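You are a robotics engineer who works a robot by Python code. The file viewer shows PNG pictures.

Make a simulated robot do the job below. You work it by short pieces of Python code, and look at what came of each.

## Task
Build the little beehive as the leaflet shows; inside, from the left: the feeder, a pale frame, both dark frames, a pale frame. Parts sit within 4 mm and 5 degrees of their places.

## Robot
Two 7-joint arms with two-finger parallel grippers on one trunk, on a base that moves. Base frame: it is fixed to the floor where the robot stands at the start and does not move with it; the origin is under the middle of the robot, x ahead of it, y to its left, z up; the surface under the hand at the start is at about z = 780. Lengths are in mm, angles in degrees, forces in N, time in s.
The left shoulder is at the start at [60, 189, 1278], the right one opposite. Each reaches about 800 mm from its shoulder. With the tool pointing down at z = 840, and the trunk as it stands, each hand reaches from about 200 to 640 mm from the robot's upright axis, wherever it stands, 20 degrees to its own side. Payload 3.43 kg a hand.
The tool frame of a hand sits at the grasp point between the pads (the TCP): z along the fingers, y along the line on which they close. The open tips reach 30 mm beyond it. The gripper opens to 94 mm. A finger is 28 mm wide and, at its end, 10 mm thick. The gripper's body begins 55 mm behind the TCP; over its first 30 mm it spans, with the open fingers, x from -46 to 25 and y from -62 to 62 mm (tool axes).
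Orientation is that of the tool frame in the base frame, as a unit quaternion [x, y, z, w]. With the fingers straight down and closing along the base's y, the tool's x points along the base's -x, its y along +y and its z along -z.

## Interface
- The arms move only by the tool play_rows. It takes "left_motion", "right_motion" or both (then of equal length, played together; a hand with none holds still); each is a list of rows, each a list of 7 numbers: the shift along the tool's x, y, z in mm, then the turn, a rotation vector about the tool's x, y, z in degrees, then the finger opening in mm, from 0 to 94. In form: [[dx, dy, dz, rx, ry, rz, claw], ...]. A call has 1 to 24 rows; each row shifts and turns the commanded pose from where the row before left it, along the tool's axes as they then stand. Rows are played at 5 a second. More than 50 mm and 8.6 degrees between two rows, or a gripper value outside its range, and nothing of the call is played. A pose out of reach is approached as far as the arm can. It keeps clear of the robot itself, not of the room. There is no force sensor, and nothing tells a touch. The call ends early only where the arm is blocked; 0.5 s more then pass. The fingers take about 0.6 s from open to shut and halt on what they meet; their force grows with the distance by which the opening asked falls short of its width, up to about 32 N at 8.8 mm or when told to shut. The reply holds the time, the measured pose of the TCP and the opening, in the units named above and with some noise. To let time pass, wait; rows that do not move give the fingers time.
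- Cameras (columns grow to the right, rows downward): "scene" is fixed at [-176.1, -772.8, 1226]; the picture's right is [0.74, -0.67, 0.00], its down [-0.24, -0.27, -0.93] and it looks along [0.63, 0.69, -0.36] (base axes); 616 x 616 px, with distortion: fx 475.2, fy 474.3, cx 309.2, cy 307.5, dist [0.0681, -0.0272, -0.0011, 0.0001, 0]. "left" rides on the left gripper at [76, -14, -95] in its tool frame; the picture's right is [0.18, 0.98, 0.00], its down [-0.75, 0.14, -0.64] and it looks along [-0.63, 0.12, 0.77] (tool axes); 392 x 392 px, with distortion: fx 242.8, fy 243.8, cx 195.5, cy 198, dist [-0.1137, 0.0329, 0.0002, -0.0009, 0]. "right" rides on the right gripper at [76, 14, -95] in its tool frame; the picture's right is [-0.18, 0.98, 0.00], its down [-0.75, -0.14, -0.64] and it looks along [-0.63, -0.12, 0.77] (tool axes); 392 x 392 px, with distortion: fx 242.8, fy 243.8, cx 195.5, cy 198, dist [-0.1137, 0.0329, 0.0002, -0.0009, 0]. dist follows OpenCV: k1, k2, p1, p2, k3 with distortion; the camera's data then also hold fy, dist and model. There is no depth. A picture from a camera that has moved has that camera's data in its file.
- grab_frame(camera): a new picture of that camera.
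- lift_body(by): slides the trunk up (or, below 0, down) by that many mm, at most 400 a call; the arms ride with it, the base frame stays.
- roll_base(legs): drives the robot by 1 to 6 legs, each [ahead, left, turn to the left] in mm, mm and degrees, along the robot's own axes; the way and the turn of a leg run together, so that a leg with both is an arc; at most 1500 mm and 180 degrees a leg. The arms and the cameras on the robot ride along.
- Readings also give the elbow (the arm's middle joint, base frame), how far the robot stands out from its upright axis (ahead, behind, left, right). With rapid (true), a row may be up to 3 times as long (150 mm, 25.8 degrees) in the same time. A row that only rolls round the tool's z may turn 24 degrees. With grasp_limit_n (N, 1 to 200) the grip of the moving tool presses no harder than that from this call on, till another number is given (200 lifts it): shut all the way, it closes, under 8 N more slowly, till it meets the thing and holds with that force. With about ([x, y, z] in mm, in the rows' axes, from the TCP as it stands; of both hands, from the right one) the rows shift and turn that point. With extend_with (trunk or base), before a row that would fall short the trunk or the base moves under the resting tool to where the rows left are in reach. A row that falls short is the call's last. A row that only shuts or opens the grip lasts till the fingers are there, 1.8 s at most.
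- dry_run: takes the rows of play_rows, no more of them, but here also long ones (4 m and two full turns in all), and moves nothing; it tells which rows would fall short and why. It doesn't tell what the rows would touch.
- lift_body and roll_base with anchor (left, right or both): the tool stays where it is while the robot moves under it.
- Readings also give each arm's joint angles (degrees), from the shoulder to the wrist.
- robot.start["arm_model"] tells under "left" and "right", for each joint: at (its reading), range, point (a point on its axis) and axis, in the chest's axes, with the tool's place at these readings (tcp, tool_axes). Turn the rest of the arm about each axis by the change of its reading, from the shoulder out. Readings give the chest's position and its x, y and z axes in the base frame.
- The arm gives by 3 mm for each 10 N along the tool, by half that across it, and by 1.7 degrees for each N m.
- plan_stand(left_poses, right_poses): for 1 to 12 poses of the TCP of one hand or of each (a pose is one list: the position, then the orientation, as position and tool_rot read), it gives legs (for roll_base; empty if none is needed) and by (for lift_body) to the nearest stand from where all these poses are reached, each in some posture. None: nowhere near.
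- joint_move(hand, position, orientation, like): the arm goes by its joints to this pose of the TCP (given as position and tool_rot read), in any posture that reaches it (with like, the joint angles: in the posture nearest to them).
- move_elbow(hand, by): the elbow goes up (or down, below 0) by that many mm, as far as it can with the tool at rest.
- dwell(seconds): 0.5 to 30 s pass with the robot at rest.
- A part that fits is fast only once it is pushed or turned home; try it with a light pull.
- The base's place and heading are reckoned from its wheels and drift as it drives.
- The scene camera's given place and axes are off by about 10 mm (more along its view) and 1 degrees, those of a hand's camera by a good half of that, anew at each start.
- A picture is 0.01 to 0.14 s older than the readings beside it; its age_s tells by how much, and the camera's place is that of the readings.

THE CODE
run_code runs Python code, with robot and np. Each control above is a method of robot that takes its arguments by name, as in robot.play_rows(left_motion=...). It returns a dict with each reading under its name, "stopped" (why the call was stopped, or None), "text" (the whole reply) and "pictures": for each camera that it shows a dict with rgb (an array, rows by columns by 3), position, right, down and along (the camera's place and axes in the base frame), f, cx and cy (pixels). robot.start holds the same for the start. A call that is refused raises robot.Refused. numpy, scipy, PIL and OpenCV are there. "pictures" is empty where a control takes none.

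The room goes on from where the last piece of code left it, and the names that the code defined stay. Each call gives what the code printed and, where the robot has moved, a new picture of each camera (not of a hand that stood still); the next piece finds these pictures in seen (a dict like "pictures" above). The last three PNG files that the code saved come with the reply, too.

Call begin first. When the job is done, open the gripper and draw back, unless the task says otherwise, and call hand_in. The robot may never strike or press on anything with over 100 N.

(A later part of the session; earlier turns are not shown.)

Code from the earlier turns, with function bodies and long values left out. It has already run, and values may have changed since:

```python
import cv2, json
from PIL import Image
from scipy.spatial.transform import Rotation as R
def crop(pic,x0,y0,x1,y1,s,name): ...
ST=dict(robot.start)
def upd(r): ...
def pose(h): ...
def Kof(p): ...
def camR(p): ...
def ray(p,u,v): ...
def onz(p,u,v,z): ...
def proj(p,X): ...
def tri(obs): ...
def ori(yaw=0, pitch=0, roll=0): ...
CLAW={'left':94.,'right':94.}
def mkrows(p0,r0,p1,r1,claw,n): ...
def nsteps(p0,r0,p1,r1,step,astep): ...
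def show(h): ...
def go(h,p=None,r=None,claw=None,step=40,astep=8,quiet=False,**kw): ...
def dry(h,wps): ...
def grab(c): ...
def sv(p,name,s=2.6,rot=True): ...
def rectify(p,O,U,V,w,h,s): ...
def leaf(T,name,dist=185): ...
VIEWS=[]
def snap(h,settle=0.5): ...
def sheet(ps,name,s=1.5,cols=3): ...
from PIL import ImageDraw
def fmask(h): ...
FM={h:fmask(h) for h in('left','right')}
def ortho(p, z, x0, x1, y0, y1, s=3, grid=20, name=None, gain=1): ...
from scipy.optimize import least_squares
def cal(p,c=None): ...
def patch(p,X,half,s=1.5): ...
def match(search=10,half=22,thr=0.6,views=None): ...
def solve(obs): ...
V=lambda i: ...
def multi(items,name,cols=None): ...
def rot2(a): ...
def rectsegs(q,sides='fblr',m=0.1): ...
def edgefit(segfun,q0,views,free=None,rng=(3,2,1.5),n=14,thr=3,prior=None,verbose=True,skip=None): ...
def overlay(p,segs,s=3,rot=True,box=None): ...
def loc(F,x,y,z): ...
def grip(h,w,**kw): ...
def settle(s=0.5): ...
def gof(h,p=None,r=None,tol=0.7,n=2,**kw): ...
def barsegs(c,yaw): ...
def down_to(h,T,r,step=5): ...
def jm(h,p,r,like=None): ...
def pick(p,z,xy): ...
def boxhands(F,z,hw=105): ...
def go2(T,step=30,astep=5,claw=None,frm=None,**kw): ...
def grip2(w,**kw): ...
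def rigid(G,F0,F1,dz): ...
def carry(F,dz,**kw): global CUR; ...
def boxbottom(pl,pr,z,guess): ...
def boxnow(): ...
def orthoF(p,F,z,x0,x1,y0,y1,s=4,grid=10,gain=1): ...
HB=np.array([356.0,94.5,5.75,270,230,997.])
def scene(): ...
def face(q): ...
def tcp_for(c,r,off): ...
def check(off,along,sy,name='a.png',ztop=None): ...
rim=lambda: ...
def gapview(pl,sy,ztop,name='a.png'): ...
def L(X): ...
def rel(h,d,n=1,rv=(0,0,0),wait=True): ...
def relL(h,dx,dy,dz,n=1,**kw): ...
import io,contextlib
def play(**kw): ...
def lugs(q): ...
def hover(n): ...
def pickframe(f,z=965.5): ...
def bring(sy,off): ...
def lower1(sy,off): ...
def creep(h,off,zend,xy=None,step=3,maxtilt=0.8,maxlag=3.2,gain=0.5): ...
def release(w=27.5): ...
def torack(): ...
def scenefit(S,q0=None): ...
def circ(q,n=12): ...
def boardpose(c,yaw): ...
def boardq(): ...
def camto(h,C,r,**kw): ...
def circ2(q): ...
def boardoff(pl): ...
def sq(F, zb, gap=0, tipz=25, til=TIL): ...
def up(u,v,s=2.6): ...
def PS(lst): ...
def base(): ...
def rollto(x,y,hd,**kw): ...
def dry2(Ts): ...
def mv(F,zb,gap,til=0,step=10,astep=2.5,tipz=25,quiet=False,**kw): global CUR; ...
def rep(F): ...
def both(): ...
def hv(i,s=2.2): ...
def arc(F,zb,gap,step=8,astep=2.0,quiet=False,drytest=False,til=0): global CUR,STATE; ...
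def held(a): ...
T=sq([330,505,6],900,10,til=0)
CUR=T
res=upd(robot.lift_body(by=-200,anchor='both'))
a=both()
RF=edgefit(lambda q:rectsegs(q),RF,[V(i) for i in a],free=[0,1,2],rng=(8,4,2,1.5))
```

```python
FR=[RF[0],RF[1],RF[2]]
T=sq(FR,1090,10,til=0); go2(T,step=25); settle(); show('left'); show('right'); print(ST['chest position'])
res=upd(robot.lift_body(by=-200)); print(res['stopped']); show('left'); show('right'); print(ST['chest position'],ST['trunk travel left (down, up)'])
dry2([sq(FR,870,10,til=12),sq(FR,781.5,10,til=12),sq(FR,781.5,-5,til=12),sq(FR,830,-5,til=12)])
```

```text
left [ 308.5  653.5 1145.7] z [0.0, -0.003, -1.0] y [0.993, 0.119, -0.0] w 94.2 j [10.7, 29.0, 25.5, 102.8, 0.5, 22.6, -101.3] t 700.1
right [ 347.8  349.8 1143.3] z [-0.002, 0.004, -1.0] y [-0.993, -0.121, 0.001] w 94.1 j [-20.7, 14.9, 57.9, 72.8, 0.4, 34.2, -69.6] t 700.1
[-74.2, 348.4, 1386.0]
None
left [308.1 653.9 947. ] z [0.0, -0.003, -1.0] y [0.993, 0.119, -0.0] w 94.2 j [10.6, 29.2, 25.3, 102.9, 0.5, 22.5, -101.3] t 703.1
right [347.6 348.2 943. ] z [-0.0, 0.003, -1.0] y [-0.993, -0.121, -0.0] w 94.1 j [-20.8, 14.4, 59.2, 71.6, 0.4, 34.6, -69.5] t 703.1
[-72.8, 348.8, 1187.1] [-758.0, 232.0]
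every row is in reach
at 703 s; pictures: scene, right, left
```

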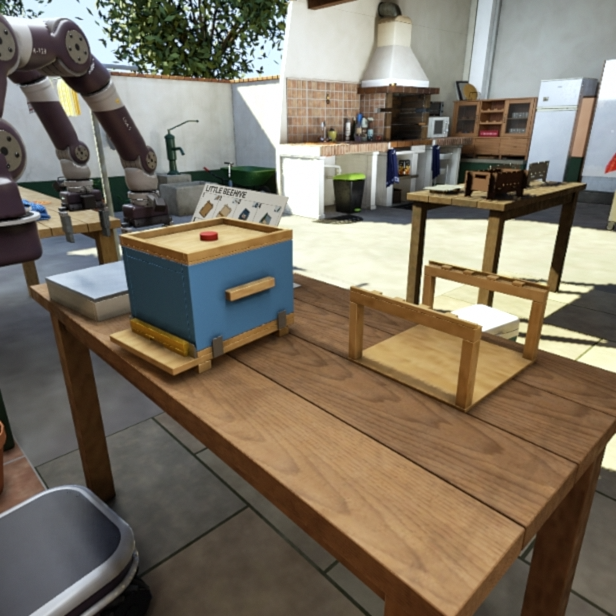

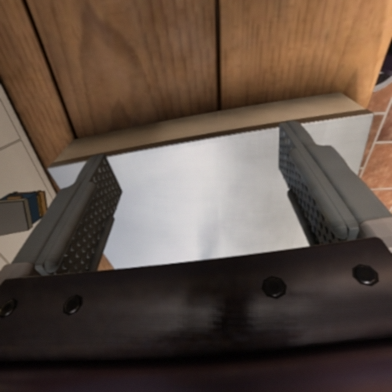

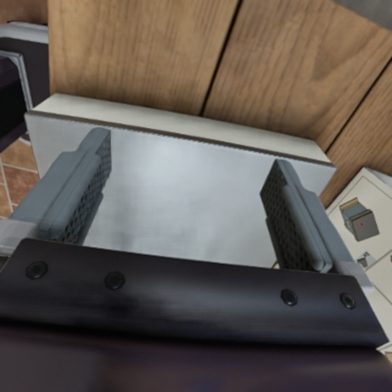

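```python
def held(a,til=0):
    out={}
    for i in a:
        p=V(i); h=p['hand']; tcp,r=p['tcp'],p['rot']
        dn=r.apply([np.sin(np.radians(til)),0,np.cos(np.radians(til))])
        o=tcp+r.apply([-15,-40,30])-dn*60; im=rectify(p,o,r.apply([0,1,0]),dn,80,60,5).astype(float)
        res=[]
        for c0,c1 in((75,125),(275,325)):
            pr=im[:,c0:c1].mean(1); lum=pr.sum(1); dl=lum[6:]-lum[:-6]
            k=np.argmin(dl[:220]); k2=k+25+np.argmax(dl[k+25:k+70]); res.append(round(float(60-(k+k2+6)/10+4.5),1))
        out[h]=res   # height of roof top above the fingertips
    return out
a=both(); RF=edgefit(lambda q:rectsegs(q),RF,[V(i) for i in a],free=[0,1,2],rng=(8,4,2,1.5)); FR=list(RF[:3])
T=sq(FR,781.5,10,til=0); go2(T,step=20); settle(); go2(T); settle(); CUR=T; STATE=np.array(FR+[781.5,10]); rep(FR)
arc(FR,781.5,3); arc(FR,781.5,-1); arc(FR,781.5,-4.5)
print(held(both()))
arc(FR,795,-4.5,step=4); print(held(both()))
settle(4); print(held(both()))
F2=[335,555,6.5]
arc(F2,795,-4.5,step=6); a=both(); print(held(a))
multi([hv(i) for i in a],'a.png',2)
```

```text
view 171 left [308.1 653.9 947. ]
view 172 right [347.6 348.2 943. ]
[328.16, 501.26, 6.94, 298.0, 258.0, 842.0] n 33 med px 0.46
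sep 305.1 cmd 306.0 ('l', [0.8, -1.4, -1.8], [-0.0, -0.2, 0.0]) ('r', [-0.6, -0.5, -0.4], [-0.2, -0.1, 0.0])
sep 292.0 cmd 292.0 ('l', [1.5, -0.5, -1.6], [-0.1, -0.1, -0.1]) ('r', [-1.5, -0.5, -0.4], [-0.2, -0.1, 0.0])
    j [9.3, 46.3, 30.3, 92.2, -0.1, 11.0, -99.4] [-22.2, 32.8, 61.1, 61.8, -0.6, 24.1, -67.3] 1187.0
sep 290.0 cmd 284.0 ('l', [2.2, 3.1, -1.0], [0.1, -0.2, -0.3]) ('r', [-1.7, -2.8, -0.3], [-0.2, -0.2, -0.1])
    j [9.1, 46.2, 30.4, 92.3, 0.3, 10.8, -99.6] [-22.4, 32.7, 61.1, 62.0, -0.6, 24.1, -66.8] 1187.0
sep 288.4 cmd 277.0 ('l', [3.0, 5.3, -1.8], [-0.0, -0.3, -0.3]) ('r', [-2.1, -6.1, -0.3], [-0.2, -0.1, -0.5])
    j [9.0, 46.2, 30.4, 92.3, 0.0, 10.8, -99.4] [-22.5, 32.6, 61.2, 62.1, -0.8, 24.0, -66.3] 1186.3
view 173 left [313.7 644.4 834.7]
view 174 right [343.5 357.5 836.2]
{'left': [39.0, 38.8], 'right': [35.9, 35.8]}
sep 290.0 cmd 277.0 ('l', [2.4, 4.9, -1.0], [0.0, 0.2, -0.6]) ('r', [-4.7, -8.1, -3.6], [0.0, 0.3, -0.6])
    j [8.7, 44.0, 29.9, 93.7, -0.2, 12.5, -99.2] [-22.1, 30.3, 61.2, 63.8, 0.3, 24.9, -67.4] 1186.3
view 175 left [313.2 643.9 849. ]
view 176 right [341.2 355.2 846.4]
{'left': [40.1, 39.9], 'right': [37.0, 37.2]}
view 177 left [313.3 643.9 848.8]
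view 178 right [341.2 355.2 846.3]
{'left': [40.2, 40.0], 'right': [37.0, 37.1]}
sep 290.7 cmd 277.0 ('l', [3.6, 7.2, -2.9], [-0.2, 0.3, -0.8]) ('r', [-2.8, -6.5, -2.8], [-0.2, 0.4, -0.7])
    j [16.2, 47.3, 27.2, 88.3, -0.2, 17.2, -107.3] [-28.4, 37.1, 55.5, 57.4, 0.1, 30.3, -60.5] 1186.3
view 179 left [322.1 700.2 847.1]
view 180 right [348.6 410.6 847.2]
{'left': [41.0, 40.6], 'right': [35.5, 34.9]}
at 719 s; pictures: scene, right, left, a.png
```

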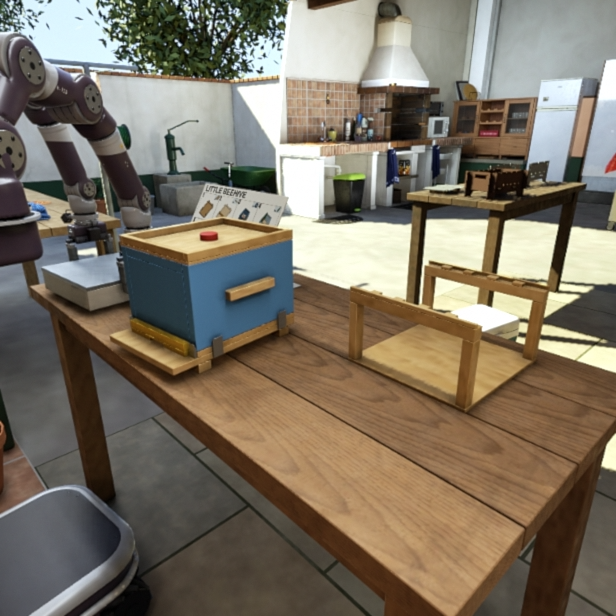

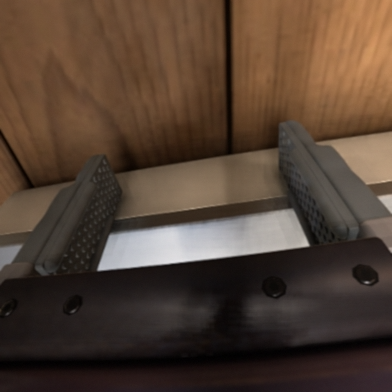

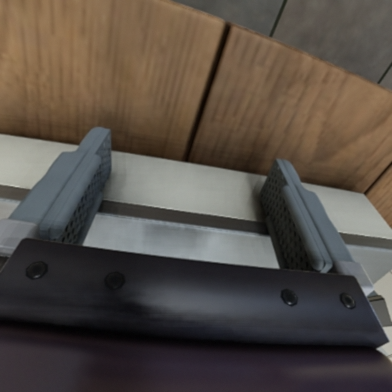

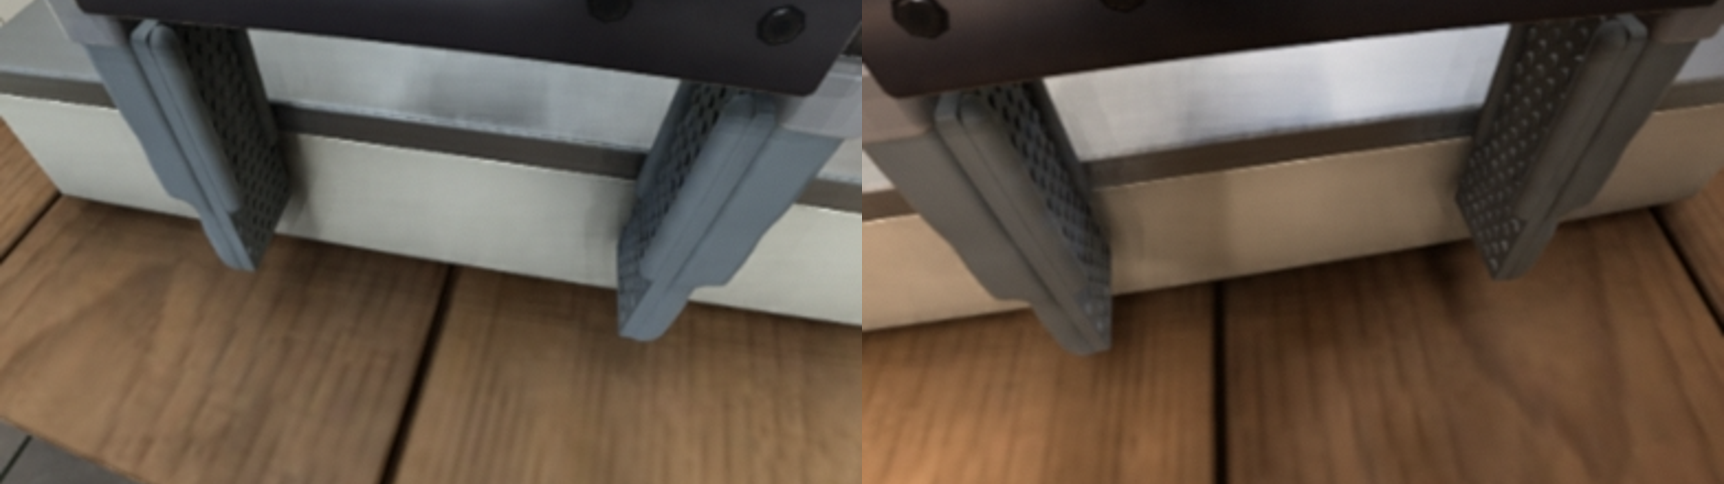

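```python
arc(F2,786,-4.5,step=4); print(held(both()))
def sepnow():
    pl,pr=pose('left')[0],pose('right')[0]; return np.round(np.linalg.norm((pl-pr)[:2]),1),pl,pr
print(sepnow())
res=upd(robot.lift_body(by=6)); print(res['stopped'],sepnow(),held(both()))
res=upd(robot.lift_body(by=8)); print(res['stopped'],sepnow(),held(both()))
print(ST['left_joint angles'],ST['right_joint angles'],ST['chest position'])
```

```text
sep 289.7 cmd 277.0 ('l', [3.6, 6.1, -1.6], [0.0, 0.2, -0.5]) ('r', [-3.1, -6.6, -2.1], [-0.2, 0.4, -0.6])
    j [16.1, 48.6, 27.4, 87.5, -0.2, 16.6, -107.1] [-28.3, 39.0, 55.3, 56.4, 0.1, 29.7, -60.7] 1186.3
view 181 left [322.2 699.1 839.4]
view 182 right [348.3 410.5 838.9]
{'left': [39.6, 39.5], 'right': [34.3, 33.8]}
(np.float64(289.8), array([322.2, 699.1, 839.4]), array([348.3, 410.5, 838.9]))
view 183 left [322.  699.1 846.2]
view 184 right [348.1 410.9 843.8]
None (np.float64(289.4), array([322. , 699.1, 846.2]), array([348.1, 410.9, 843.8])) {'left': [38.3, 38.1], 'right': [35.9, 35.2]}
view 185 left [320.7 697.8 853. ]
view 186 right [348.5 410.6 852.3]
None (np.float64(288.5), array([320.7, 697.8, 853. ]), array([348.5, 410.6, 852.3])) {'left': [38.0, 37.9], 'right': [35.9, 35.3]}
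[16.2, 48.8, 26.3, 88.4, -0.2, 16.5, -107.2] [-28.3, 38.0, 56.4, 55.7, 0.1, 30.2, -60.7] [-73.5, 349.9, 1197.5]
at 722 s; pictures: scene, right, left
```

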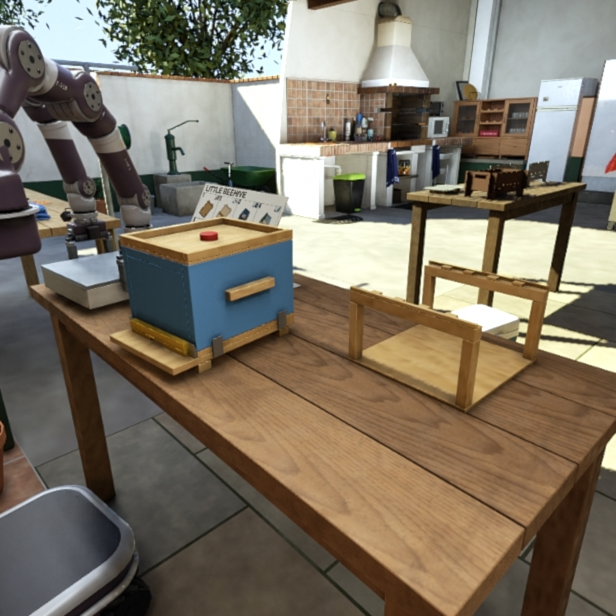

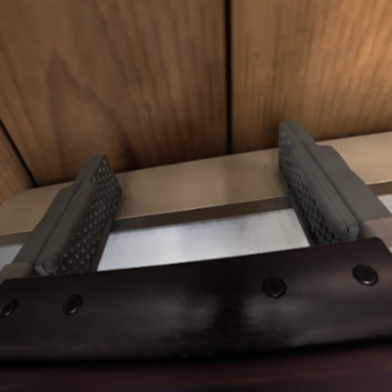

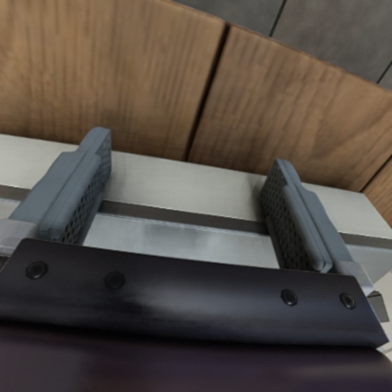

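```python
def chk(tag=''):
    b=io.StringIO()
    with contextlib.redirect_stdout(b): a=both()
    print(tag,sepnow(),held(a),a); return a
upd(robot.lift_body(by=-8)); chk('down')
res=upd(robot.roll_base(legs=[[0,-45,0]])); print(res['stopped'],base()); chk('rolled')
res=upd(robot.roll_base(legs=[[0,45,0]])); print(res['stopped'],base()); chk('rolled back')
def rel2(d,n=1,dyaw=0,sqz=0):
    # shift both commanded poses by d (base frame), turn by dyaw about the midpoint; sqz>0 squeezes more (per side)
    P={h:pose(h) for h in ('left','right')}; mid=(P['left'][0]+P['right'][0])/2; rows={}
    for h,(p,r) in P.items():
        u=(mid-p); u[2]=0; u/=np.linalg.norm(u); Q=R.from_euler('z',dyaw,degrees=True)
        p1=mid+Q.apply(p+u*sqz-mid)+np.array(d,float); rows[h]=mkrows(p,r,p1,Q*r,CLAW[h],n)
    play(left_motion=rows['left'],right_motion=rows['right']); settle()
rel2([0,0,4],2); chk('rows up')
rel2([0,0,4],2); chk('rows up')
```

```text
down (np.float64(289.6), array([321.8, 698.6, 846.1]), array([348.5, 410.2, 844.2])) {'left': [38.5, 38.3], 'right': [35.8, 36.1]} [187, 188]
None [-72.8 303.1   6.9]
rolled (np.float64(290.6), array([326.4, 655.6, 846.9]), array([353.1, 366.2, 843.6])) {'left': [37.6, 37.4], 'right': [34.1, 34.2]} [189, 190]
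None [-76.3 343.5   7.1]
rolled back (np.float64(290.0), array([322. , 698.2, 845.4]), array([346.7, 409.3, 844.1])) {'left': [38.1, 37.9], 'right': [35.8, 35.2]} [191, 192]
rows up (np.float64(289.2), array([321.7, 696. , 848.6]), array([348.3, 408. , 847.3])) {'left': [40.3, 40.1], 'right': [38.8, 38.1]} [193, 194]
rows up (np.float64(288.7), array([323.2, 696.7, 854.8]), array([348.2, 409.1, 851.6])) {'left': [37.0, 36.7], 'right': [36.1, 35.4]} [195, 196]
at 729 s; pictures: scene
```

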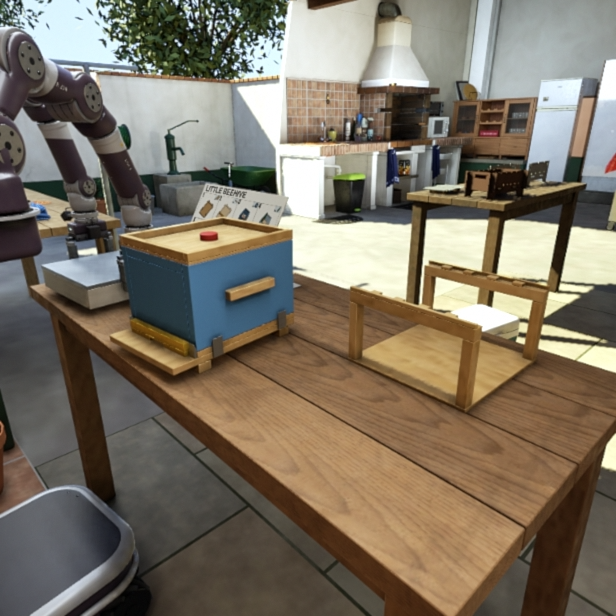

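```python
def held(a,til=0):
    out={}
    for i in a:
        p=V(i); h=p['hand']; tcp,r=p['tcp'],p['rot']
        dn=r.apply([0,0,1])
        o=tcp+r.apply([-15.5,-40,30])-dn*60; im=rectify(p,o,r.apply([0,1,0]),dn,80,60,5).astype(float)
        res=[]
        for c0,c1 in((75,150),(250,325)):
            pr=im[:,c0:c1].mean(1); lum=pr.sum(1); dl=lum[8:]-lum[:-8]
            k=np.argmin(dl[:220]); k2=k+25+np.argmax(dl[k+25:k+75]); res.append(round(float(60-(k2+4)/5+9),1))
        out[h]=res
    return out
rel2([0,0,25],8); a=chk('up25')
if min(sum(held(a).values(),[]))>28:
    rel2([0,0,30],10); a=chk('up55')
multi([hv(i) for i in [191,192,193,194]+a],'a.png',2)
print(ST['left_joint angles'],ST['right_joint angles'],ST['chest position'],ST['trunk travel left (down, up)'])
```

```text
up25 (np.float64(288.9), array([321.4, 698. , 878.9]), array([348.5, 410.4, 877.6])) {'left': [38.2, 37.8], 'right': [34.4, 34.4]} [197, 198]
up55 (np.float64(288.5), array([323. , 697.9, 908. ]), array([348.8, 410.6, 908.1])) {'left': [37.4, 37.2], 'right': [32.8, 33.0]} [199, 200]
[16.1, 39.7, 24.6, 94.0, -0.2, 21.7, -107.0] [-28.3, 28.1, 56.0, 61.2, 0.1, 35.1, -60.7] [-74.1, 349.2, 1194.4] [-766.0, 224.0]
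at 735 s; pictures: scene, right, left, a.png
```

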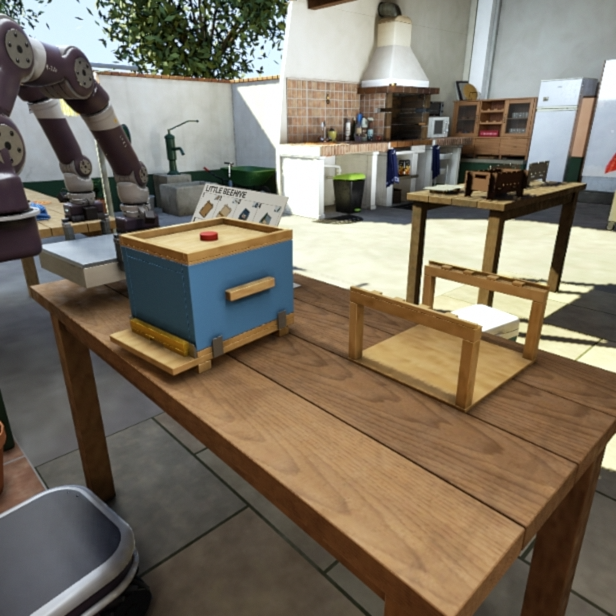

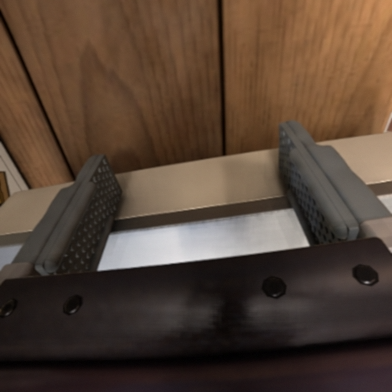

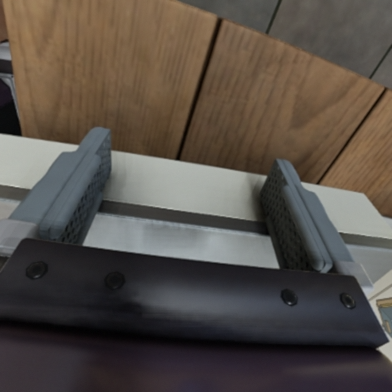

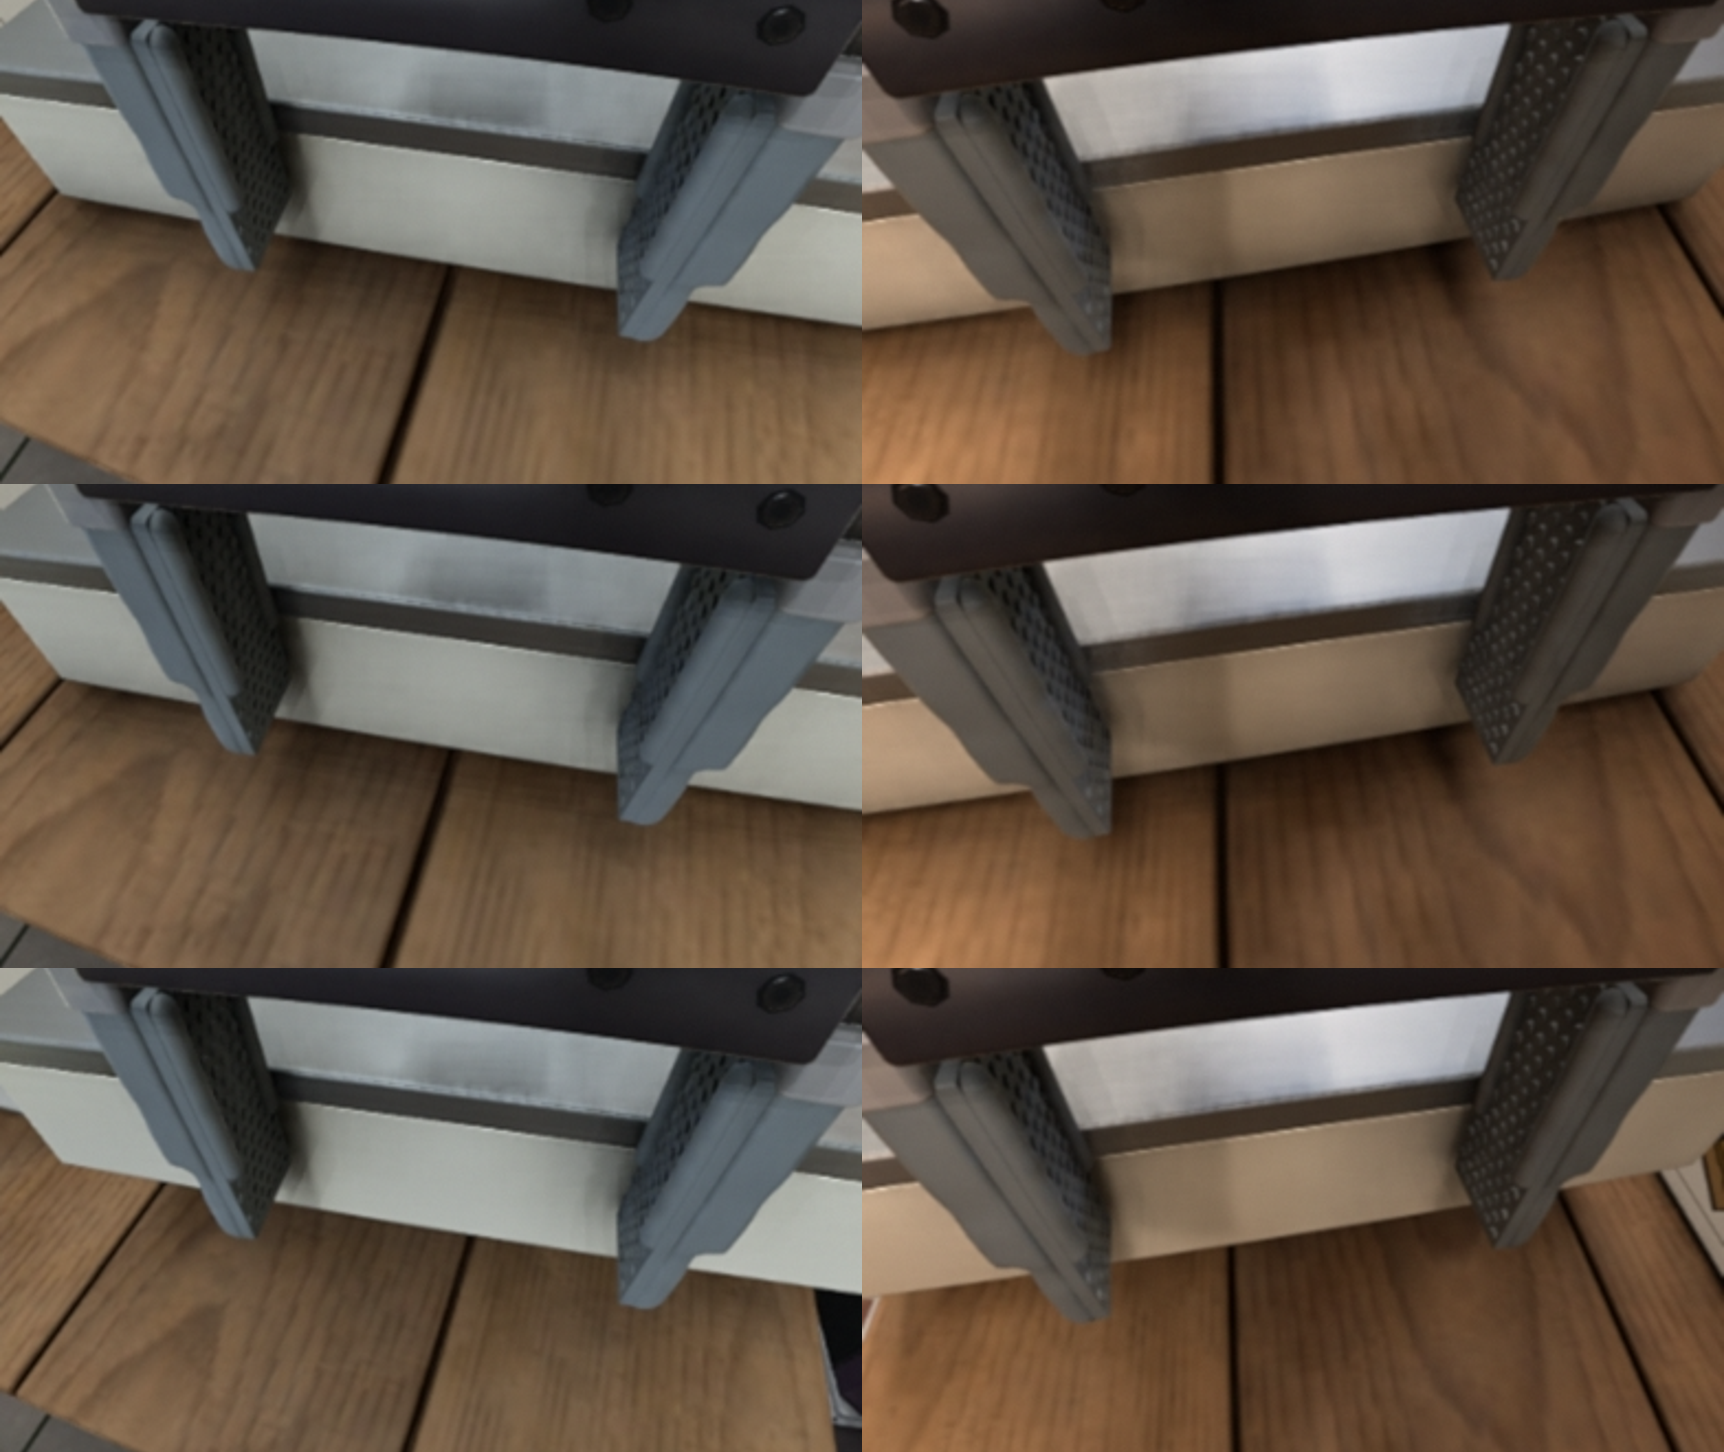

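```python
def slip(a,ref=(199,200)):
    out={}
    for i,j in zip(a,ref):
        def e(k):
            im=VIEWS[k]['rgb'].astype(float).sum(2); r=[]
            for c in (140,190,240):
                pr=cv2.GaussianBlur(im[:,c-4:c+5].mean(1)[:,None],(0,0),0.7)[:,0]; d=np.gradient(pr)[180:222]; k2=np.argmin(d[:-6]); 
                k2=min(max(k2,1),len(d)-2); r.append(180+k2+0.5*(d[k2-1]-d[k2+1])/(d[k2-1]-2*d[k2]+d[k2+1]+1e-9))
            return np.array(r)
        out[VIEWS[i]['hand']]=np.round(e(j)-e(i),1).tolist()
    return out   # px; + = roof slid down
print(slip([191,192]),slip([165,166]))
res=upd(robot.lift_body(by=100)); a=chk('up100'); print(slip(a))
if max(abs(x) for v in slip(a).values() for x in v)<3:
    res=upd(robot.lift_body(by=105)); a=chk('up205'); print(slip(a))
print(ST['chest position'],ST['trunk travel left (down, up)'])
```

```text
{'left': [-0.0, -0.0, -28.1], 'right': [0.5, -0.1, 0.0]} {'left': [13.6, 13.6, -20.9], 'right': [12.9, 11.3, 12.1]}
up100 (np.float64(290.2), array([ 322.6,  698.8, 1007.8]), array([ 349.3,  409.8, 1007.5])) {'left': [39.2, 38.8], 'right': [35.0, 35.0]} [201, 202]
{'left': [-0.0, 0.0, -0.0], 'right': [-1.5, -0.1, -0.1]}
up205 (np.float64(289.3), array([ 321.9,  699.3, 1112.7]), array([ 349.5,  411.3, 1111.2])) {'left': [37.2, 36.8], 'right': [34.8, 34.8]} [203, 204]
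{'left': [-0.0, 0.0, -0.3], 'right': [-4.4, -0.1, -0.1]}
[-72.3, 350.2, 1398.8] [-971.0, 19.0]
at 738 s; pictures: scene, right, left
```

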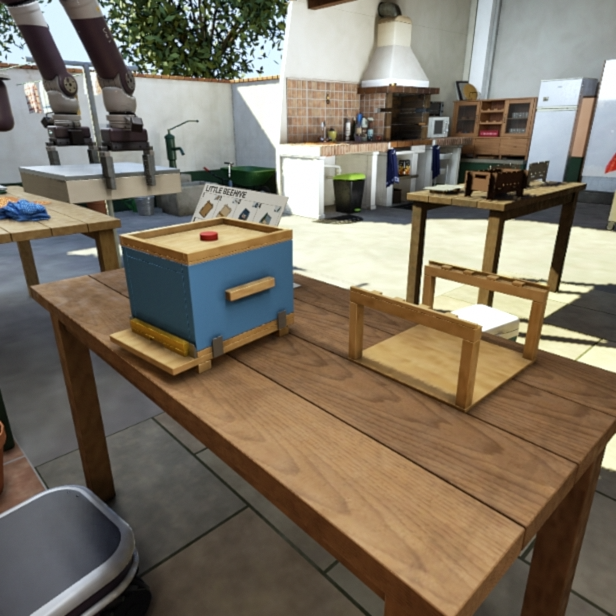

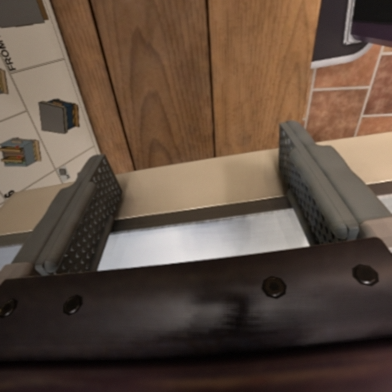

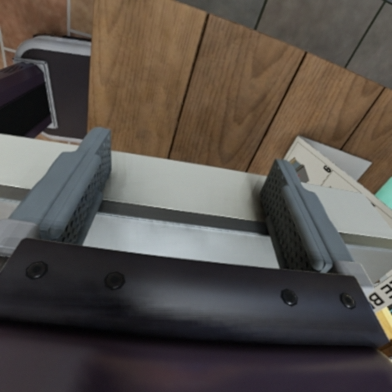

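```python
b=base(); rollto(b[0]+10,b[1]-230,b[2]); a=chk('half'); s=slip(a); print(s)
if abs(s['left'][1])<2 and abs(s['right'][1])<2:
    mid=(pose('left')[0]+pose('right')[0])/2; b=base()
    rollto(b[0]+355.5-mid[0],b[1]+93-mid[1],b[2]); a=chk('over'); print(slip(a))
    multi([Image.fromarray(VIEWS[i]['rgb'].astype(np.uint8)).resize((980,980),Image.BICUBIC).rotate(180) for i in a],'a.png',2)
```

```text
stopped None [-66.4 122.1   7. ]
half (np.float64(288.1), array([ 331.6,  469.1, 1113.9]), array([ 357.4,  182.2, 1112.4])) {'left': [37.0, 36.8], 'right': [32.2, 32.0]} [205, 206]
{'left': [0.0, -0.0, -0.1], 'right': [1.8, 0.2, 0.1]}
stopped None [ -59.4 -114.4    6.8]
over (np.float64(291.0), array([ 343.6,  237.4, 1112.8]), array([ 368.9,  -52.5, 1111.7])) {'left': [39.6, 39.6], 'right': [33.8, 33.6]} [207, 208]
{'left': [0.1, 0.1, 0.0], 'right': [2.4, 0.3, 0.3]}
at 757 s; pictures: scene, right, left, a.png
```

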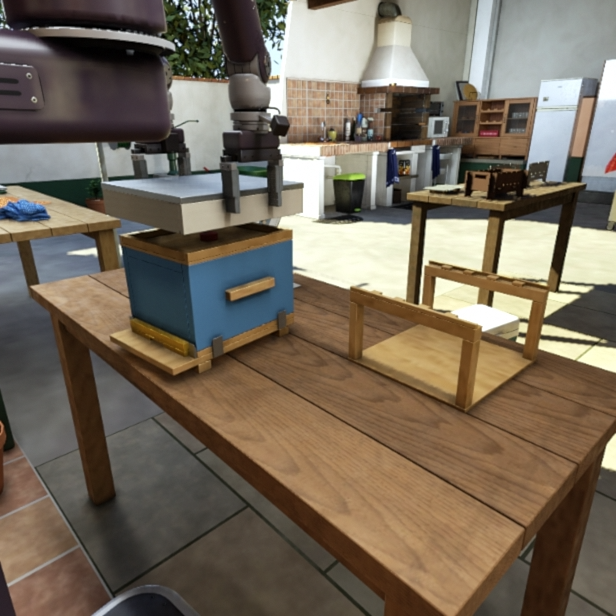

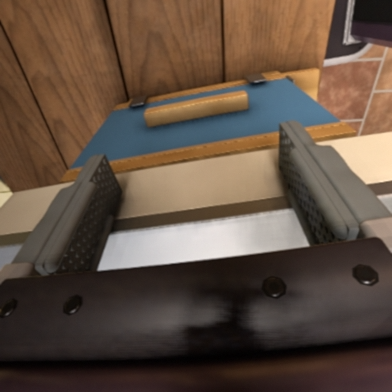

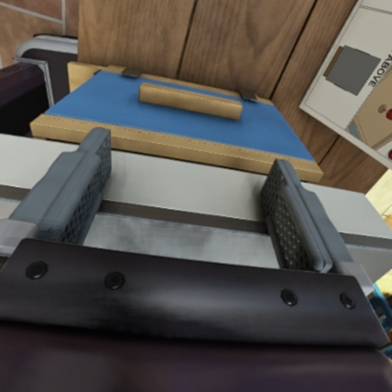

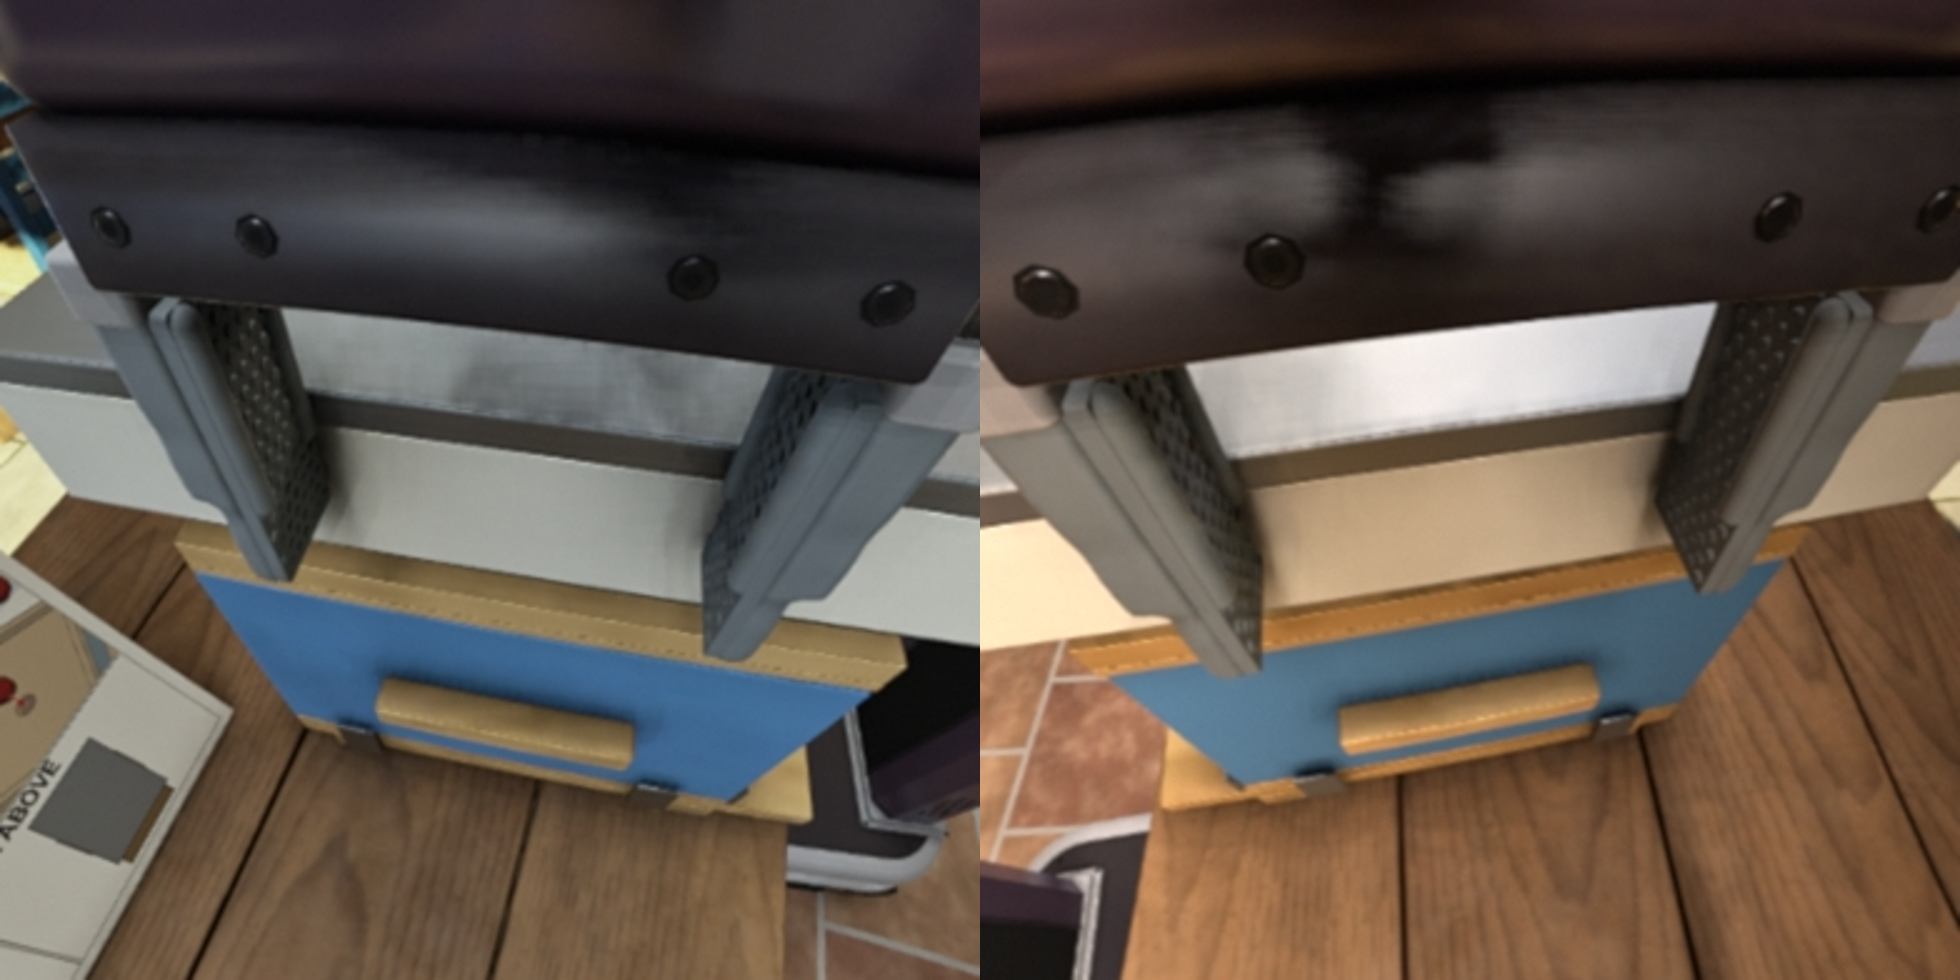

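```python
def roofsegs(q,s):
    Q=R.from_euler('ZYX',[q[2],q[5],q[4]],degrees=True); P=lambda x,y,z: np.array([q[0],q[1],q[3]])+Q.apply([x,y,z])
    W=q[6]/2*s; Lh=149
    return [(P(-100,W,60),P(140,W,60)),(P(-100,W,51),P(140,W,51)),(P(-105,W,0),P(145,W,0)),(P(Lh,W,3),P(Lh,W,42)),(P(Lh,W-s*3,60),P(Lh,W-s*40,60))]
def hivesegs(q,s,ztop=1015):
    P=lambda x,y,z: loc(q,x,y,z+q[3]); W=q[4]/2*s
    return [(P(-130,W,997),P(130,W,997)),(P(135,W,850),P(135,W,990)),(P(-135,W,850),P(-135,W,990)),(P(-60,W,828.7),P(80,W,828.7))]
def fit2(a,qr,qh,show_=True,rng=(5,3,2,1.5),fr=[0,1,2,3,4,5],fh=[0,1,2]):
    vs=[V(i) for i in a]; sg={'left':1,'right':-1}
    sk=lambda n: (lambda vi,si: (si<n)!=(vs[vi]['hand']=='left'))
    qr=edgefit(lambda q:roofsegs(q,1)+roofsegs(q,-1),qr,vs,free=fr,rng=rng,skip=sk(5),n=24)
    qh=edgefit(lambda q:hivesegs(q,1)+hivesegs(q,-1),qh,vs,free=fh,rng=rng,skip=sk(4),n=24)
    d=rot2(qh[2]).T@(qr[:2]-qh[:2]); print('roof rel. hive: dx %.2f dy %.2f dyaw %.2f zb %.1f roll %.2f pitch %.2f'%(d[0],d[1],qr[2]-qh[2],qr[3]-qh[3],qr[4],qr[5]))
    if show_: multi([overlay(p,roofsegs(qr,sg[p['hand']])+hivesegs(qh,sg[p['hand']]),s=2.5,box=(0,40,392,280)) for p in vs[:2]],'a.png',1)
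    return qr,qh
QR,QH=fit2([207,208],[354,92.5,5.6,1058.5,0,0,258],[354.7,95.7,5.7,0,230],rng=(8,5,3,2,1.5))
```

```text
[354.37, 92.34, 5.66, 1058.07, 1.14, 0.47, 258.0] n 112 med px 0.25
[352.77, 95.7, 5.98, 0.0, 230.0] n 125 med px 0.25
roof rel. hive: dx 1.24 dy -3.51 dyaw -0.32 zb 1058.1 roll 1.14 pitch 0.47
at 757 s; pictures: a.png
```

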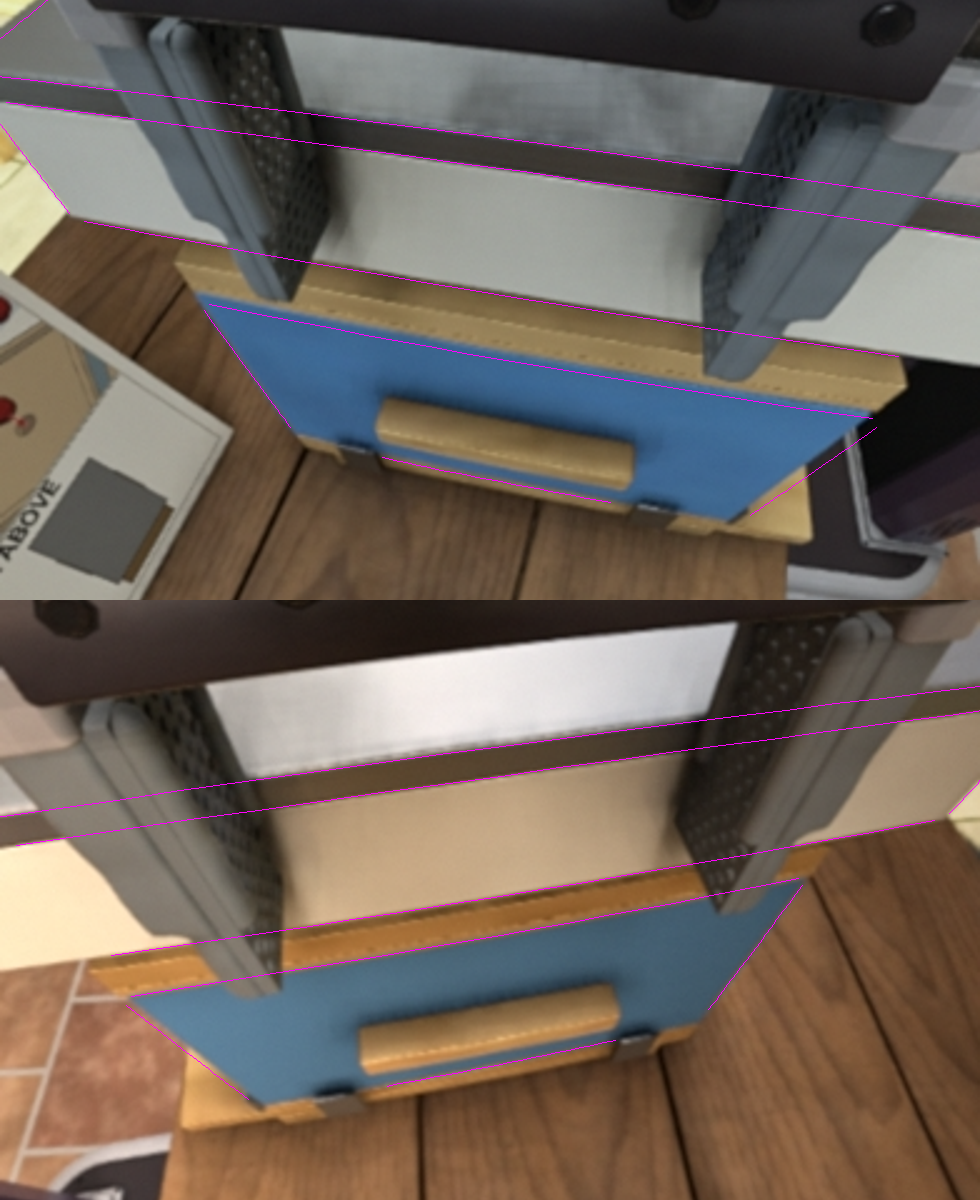

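```python
def wallview(p,F,s,W,z0,z1,x0=-170,x1=170,sc=4.5):
    o=loc(F,x0,s*W/2,z1); M=rot2(F[2])
    im=Image.fromarray(np.clip(rectify(p,o,np.r_[M@[1,0],0],[0,0,-1],x1-x0,z1-z0,sc),0,255).astype(np.uint8)); d=ImageDraw.Draw(im)
    return im,d,(lambda x,z:((x-x0)*sc,(z1-z)*sc))
ims=[]
for i,s in((207,1),(208,-1)):
    im,d,f=wallview(V(i),QH,s,230,800,1030)
    for x in(-135,135): d.line([f(x,828.7),f(x,1018.7)],fill=(255,0,255))
    for z in(828.7,997,1018.7): d.line([f(-135,z),f(135,z)],fill=(255,0,255))
    ims.append(im)
multi(ims,'a.png',1)
for i in (199,200,201,202,203,204,205,206,207,208):
    p=VIEWS[i]; print(i,p['hand'],p['rot'].inv().apply(np.array(p['position'])-p['tcp']))
```

```text
199 left [ 75.9 -15.  -94.3]
200 right [ 76.7  13.6 -93.8]
201 left [ 74.3 -14.6 -94.1]
202 right [ 75.1  14.9 -94. ]
203 left [ 75.1 -12.5 -93.1]
204 right [ 76.4  14.6 -95. ]
205 left [ 76.3 -13.7 -94. ]
206 right [ 78.2  14.7 -94.9]
207 left [ 73.8 -14.4 -94.6]
208 right [ 76.7  16.4 -94.8]
at 757 s; pictures: none, as the robot has not moved
```

```python
multi(ims,'w.png',1); print([i.size for i in ims])
import os; print(os.getcwd(),os.path.getsize('w.png'))
multi([i.resize((i.width*2//3,i.height*2//3)) for i in ims],'w2.png',1)
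```

```text
[(1530, 1035), (1530, 1035)]
/workdir/runs/start0 1624031
at 757 s; pictures: w2.png
```

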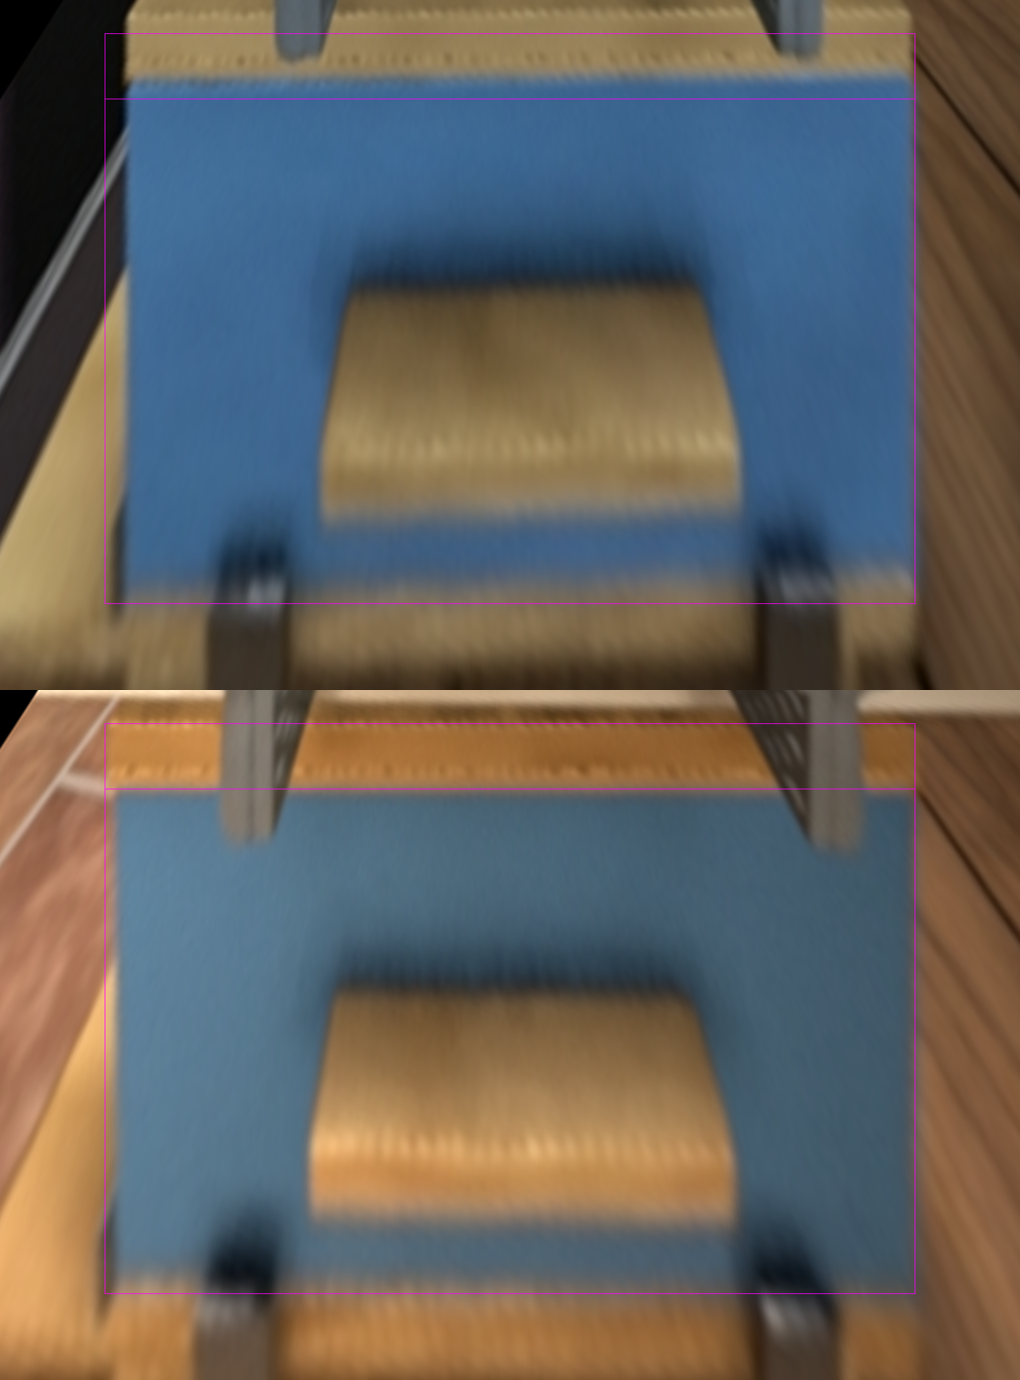

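```python
def adj(p,c):
    q=dict(p); M=camR(p); q['position']=np.array(p['position'])+c[:3]; M2=R.from_rotvec(np.radians(c[3:6])).as_matrix()@M
    q['right'],q['down'],q['along']=M2.T; return q
def model(x,kind):
    # x: roof dx,dy,dyaw,zb,roll,pitch,Lr,Wr, hive L, W
    F=HB[:3]; c=loc(F,x[0],x[1],x[3]); Q=R.from_euler('ZYX',[F[2]+x[2],x[5],x[4]],degrees=True); P=lambda a,b,z: c+Q.apply([a,b,z]); H=lambda a,b,z: loc(F,a,b,z)
    l,w,hl,hw=x[6]/2,x[7]/2,x[8]/2,x[9]/2; low=x[3]
    if kind in('left','right'):
        s=1 if kind=='left' else -1; w*=s; hw*=s
        S=[(P(-100,w,60),P(140,w,60)),(P(-100,w,51),P(140,w,51)),(P(-105,w,0),P(145,w,0)),(P(l,w,3),P(l,w,42))]
        zt=min(990,low-32)
        S+=[(H(hl,hw,850),H(hl,hw,zt)),(H(-hl,hw,870),H(-hl,hw,zt)),(H(-60,hw,828.7),H(70,hw,828.7))]
        if low>1026: S+=[(H(-130,hw,997),H(130,hw,997))]
    else:
        S=[(P(-l,w,5),P(-l,w,48)),(P(-l,-w,5),P(-l,-w,48)),(P(l,-w,5),P(l,-w,48)),(P(-l,w-10,0),P(-l,-w+10,0)),(P(-l+10,-w,0),P(-75,-w,0)),(P(75,-w,0),P(l-10,-w,0))]
        zt=min(990,low-20)
        S+=[(H(-hl,hw,860),H(-hl,hw,zt)),(H(-hl,-hw,840),H(-hl,-hw,zt)),(H(hl,-hw,840),H(hl,-hw,zt)),(H(-60,-hw,828.7),H(70,-hw,828.7))]
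        if low>1010: S+=[(H(-hl,hw-10,997),H(-hl,-hw+10,997)),(H(-hl+10,-hw,997),H(hl-10,-hw,997))]
    return S
def bundle(views,x0,c0=None,rng=(5,3,2,1.5),n=20,pic=True,sig=(20,20,3,3,0.4,0.5,0.5,0.5,1,1)):
    kinds=[p.get('hand','scene') for p in views]; nv=len(views); x0=np.array(x0,float)
    z=np.r_[x0,np.zeros(6*nv) if c0 is None else c0]
    cs=np.concatenate([[4,4,2,.25,.25,.5] if k!='scene' else [8,8,8,.6,.6,.6] for k in kinds])
    for rg in rng:
        ob=[]
        for vi,p0 in enumerate(views):
            p=adj(p0,z[10+6*vi:16+6*vi]); img=p['rgb'].astype(np.float32); mk=FM.get(p.get('hand')); o=[]; r_=rg if kinds[vi]!='scene' else min(rg,2.5)
            for si,(A,B) in enumerate(model(z,kinds[vi])):
                for t in np.linspace(0,1,n):
                    X=A+(B-A)*t; u,u2=proj(p,[X,X+(B-A)*1e-3]); tg=(u2-u)/np.linalg.norm(u2-u); nn=np.array([-tg[1],tg[0]])
                    if not(4<u[0]<img.shape[1]-5 and 4<u[1]<img.shape[0]-5): continue
                    if mk is not None and not mk[int(u[1]),int(u[0])]: continue
                    ss=np.arange(-r_-1,r_+1.01,0.25); pts=(u+ss[:,None,None]*nn+np.arange(-2,3)[None,:,None]*tg).astype(np.float32)
                    pr=cv2.remap(img,pts[...,0],pts[...,1],cv2.INTER_CUBIC).mean(1); g=np.linalg.norm(pr[4:]-pr[:-4],axis=1); i=g.argmax()
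                    if i in(0,len(g)-1) or g[i]<4: continue
                    d=ss[2:-2][i]+0.125*(g[i-1]-g[i+1])/(g[i-1]-2*g[i]+g[i+1]-1e-9); o.append((si,t,u+d*nn,nn))
            ob.append(o)
        def f(zz,split=False):
            rr=[]
            for vi,o in enumerate(ob):
                S=model(zz,kinds[vi]); U=proj(adj(views[vi],zz[10+6*vi:16+6*vi]),[S[a][0]+(S[a][1]-S[a][0])*t for a,t,_,_ in o])
                rr.append(((U-np.array([e[2] for e in o]))*np.array([e[3] for e in o])).sum(1))
            if split: return rr
            r=np.concatenate(rr); r=np.sign(r)*np.sqrt(np.log1p((r/0.5)**2))*0.6
            return np.r_[r,(zz[:10]-x0)/np.array(sig),zz[10:]/cs]
        z=least_squares(f,z).x
    print('roof dx %.2f dy %.2f dyaw %.2f zb %.1f roll %.2f pitch %.2f | L %.1f W %.1f hive %.1f %.1f'%tuple(z[:10]))
    for vi,r in enumerate(f(z,True)):
        si=np.array([e[0] for e in ob[vi]]); print('  ',kinds[vi],np.round(z[10+6*vi:16+6*vi],2).tolist(),[(int((si==k).sum()),round(float(np.median(r[si==k])),2)) for k in sorted(set(si))])
    if pic:
        ims=[overlay(adj(p,z[10+6*vi:16+6*vi]),model(z,kinds[vi]),s=2.5,box=(0,40,392,250)) for vi,p in enumerate(views) if kinds[vi]!='scene'][:2]; multi(ims,'a.png',1)
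        for vi,p in enumerate(views):
            if kinds[vi]=='scene': overlay(adj(p,z[10+6*vi:16+6*vi]),model(z,'scene'),s=4,rot=False,box=(90,160,320,380)).save('b.png')
    return z
sc=scene()
X0=[0,-1,0,1058.3,0,0,297.8,257.8,270,230]
Z=bundle([V(207),V(208),sc],X0,rng=(7,5,3,2,1.5))
```

```text
roof dx 0.14 dy -3.14 dyaw -0.05 zb 1056.9 roll 0.25 pitch 0.44 | L 297.9 W 257.9 hive 268.7 228.7
   left [-1.31, 2.56, -2.46, -0.29, 0.04, -0.14] [(10, -0.11), (11, 0.54), (15, -0.2), (16, -0.03), (20, 0.01), (20, 0.06), (20, 0.25), (19, -0.22)]
   right [-0.22, -0.09, 2.04, -0.06, -0.06, -0.07] [(9, 0.16), (10, -0.68), (15, 0.16), (6, -0.22), (20, 0.13), (20, -0.05), (20, -0.05), (15, -0.14)]
   scene [7.67, -5.63, -3.5, 0.47, 0.12, 0.38] [(20, 0.13), (20, -0.07), (20, 0.09), (18, 0.24), (20, -0.03), (20, -0.15), (20, -0.39), (20, 0.24), (20, 0.05), (20, -0.4), (19, 0.04), (20, 0.51)]
at 757 s; pictures: a.png, b.png
```

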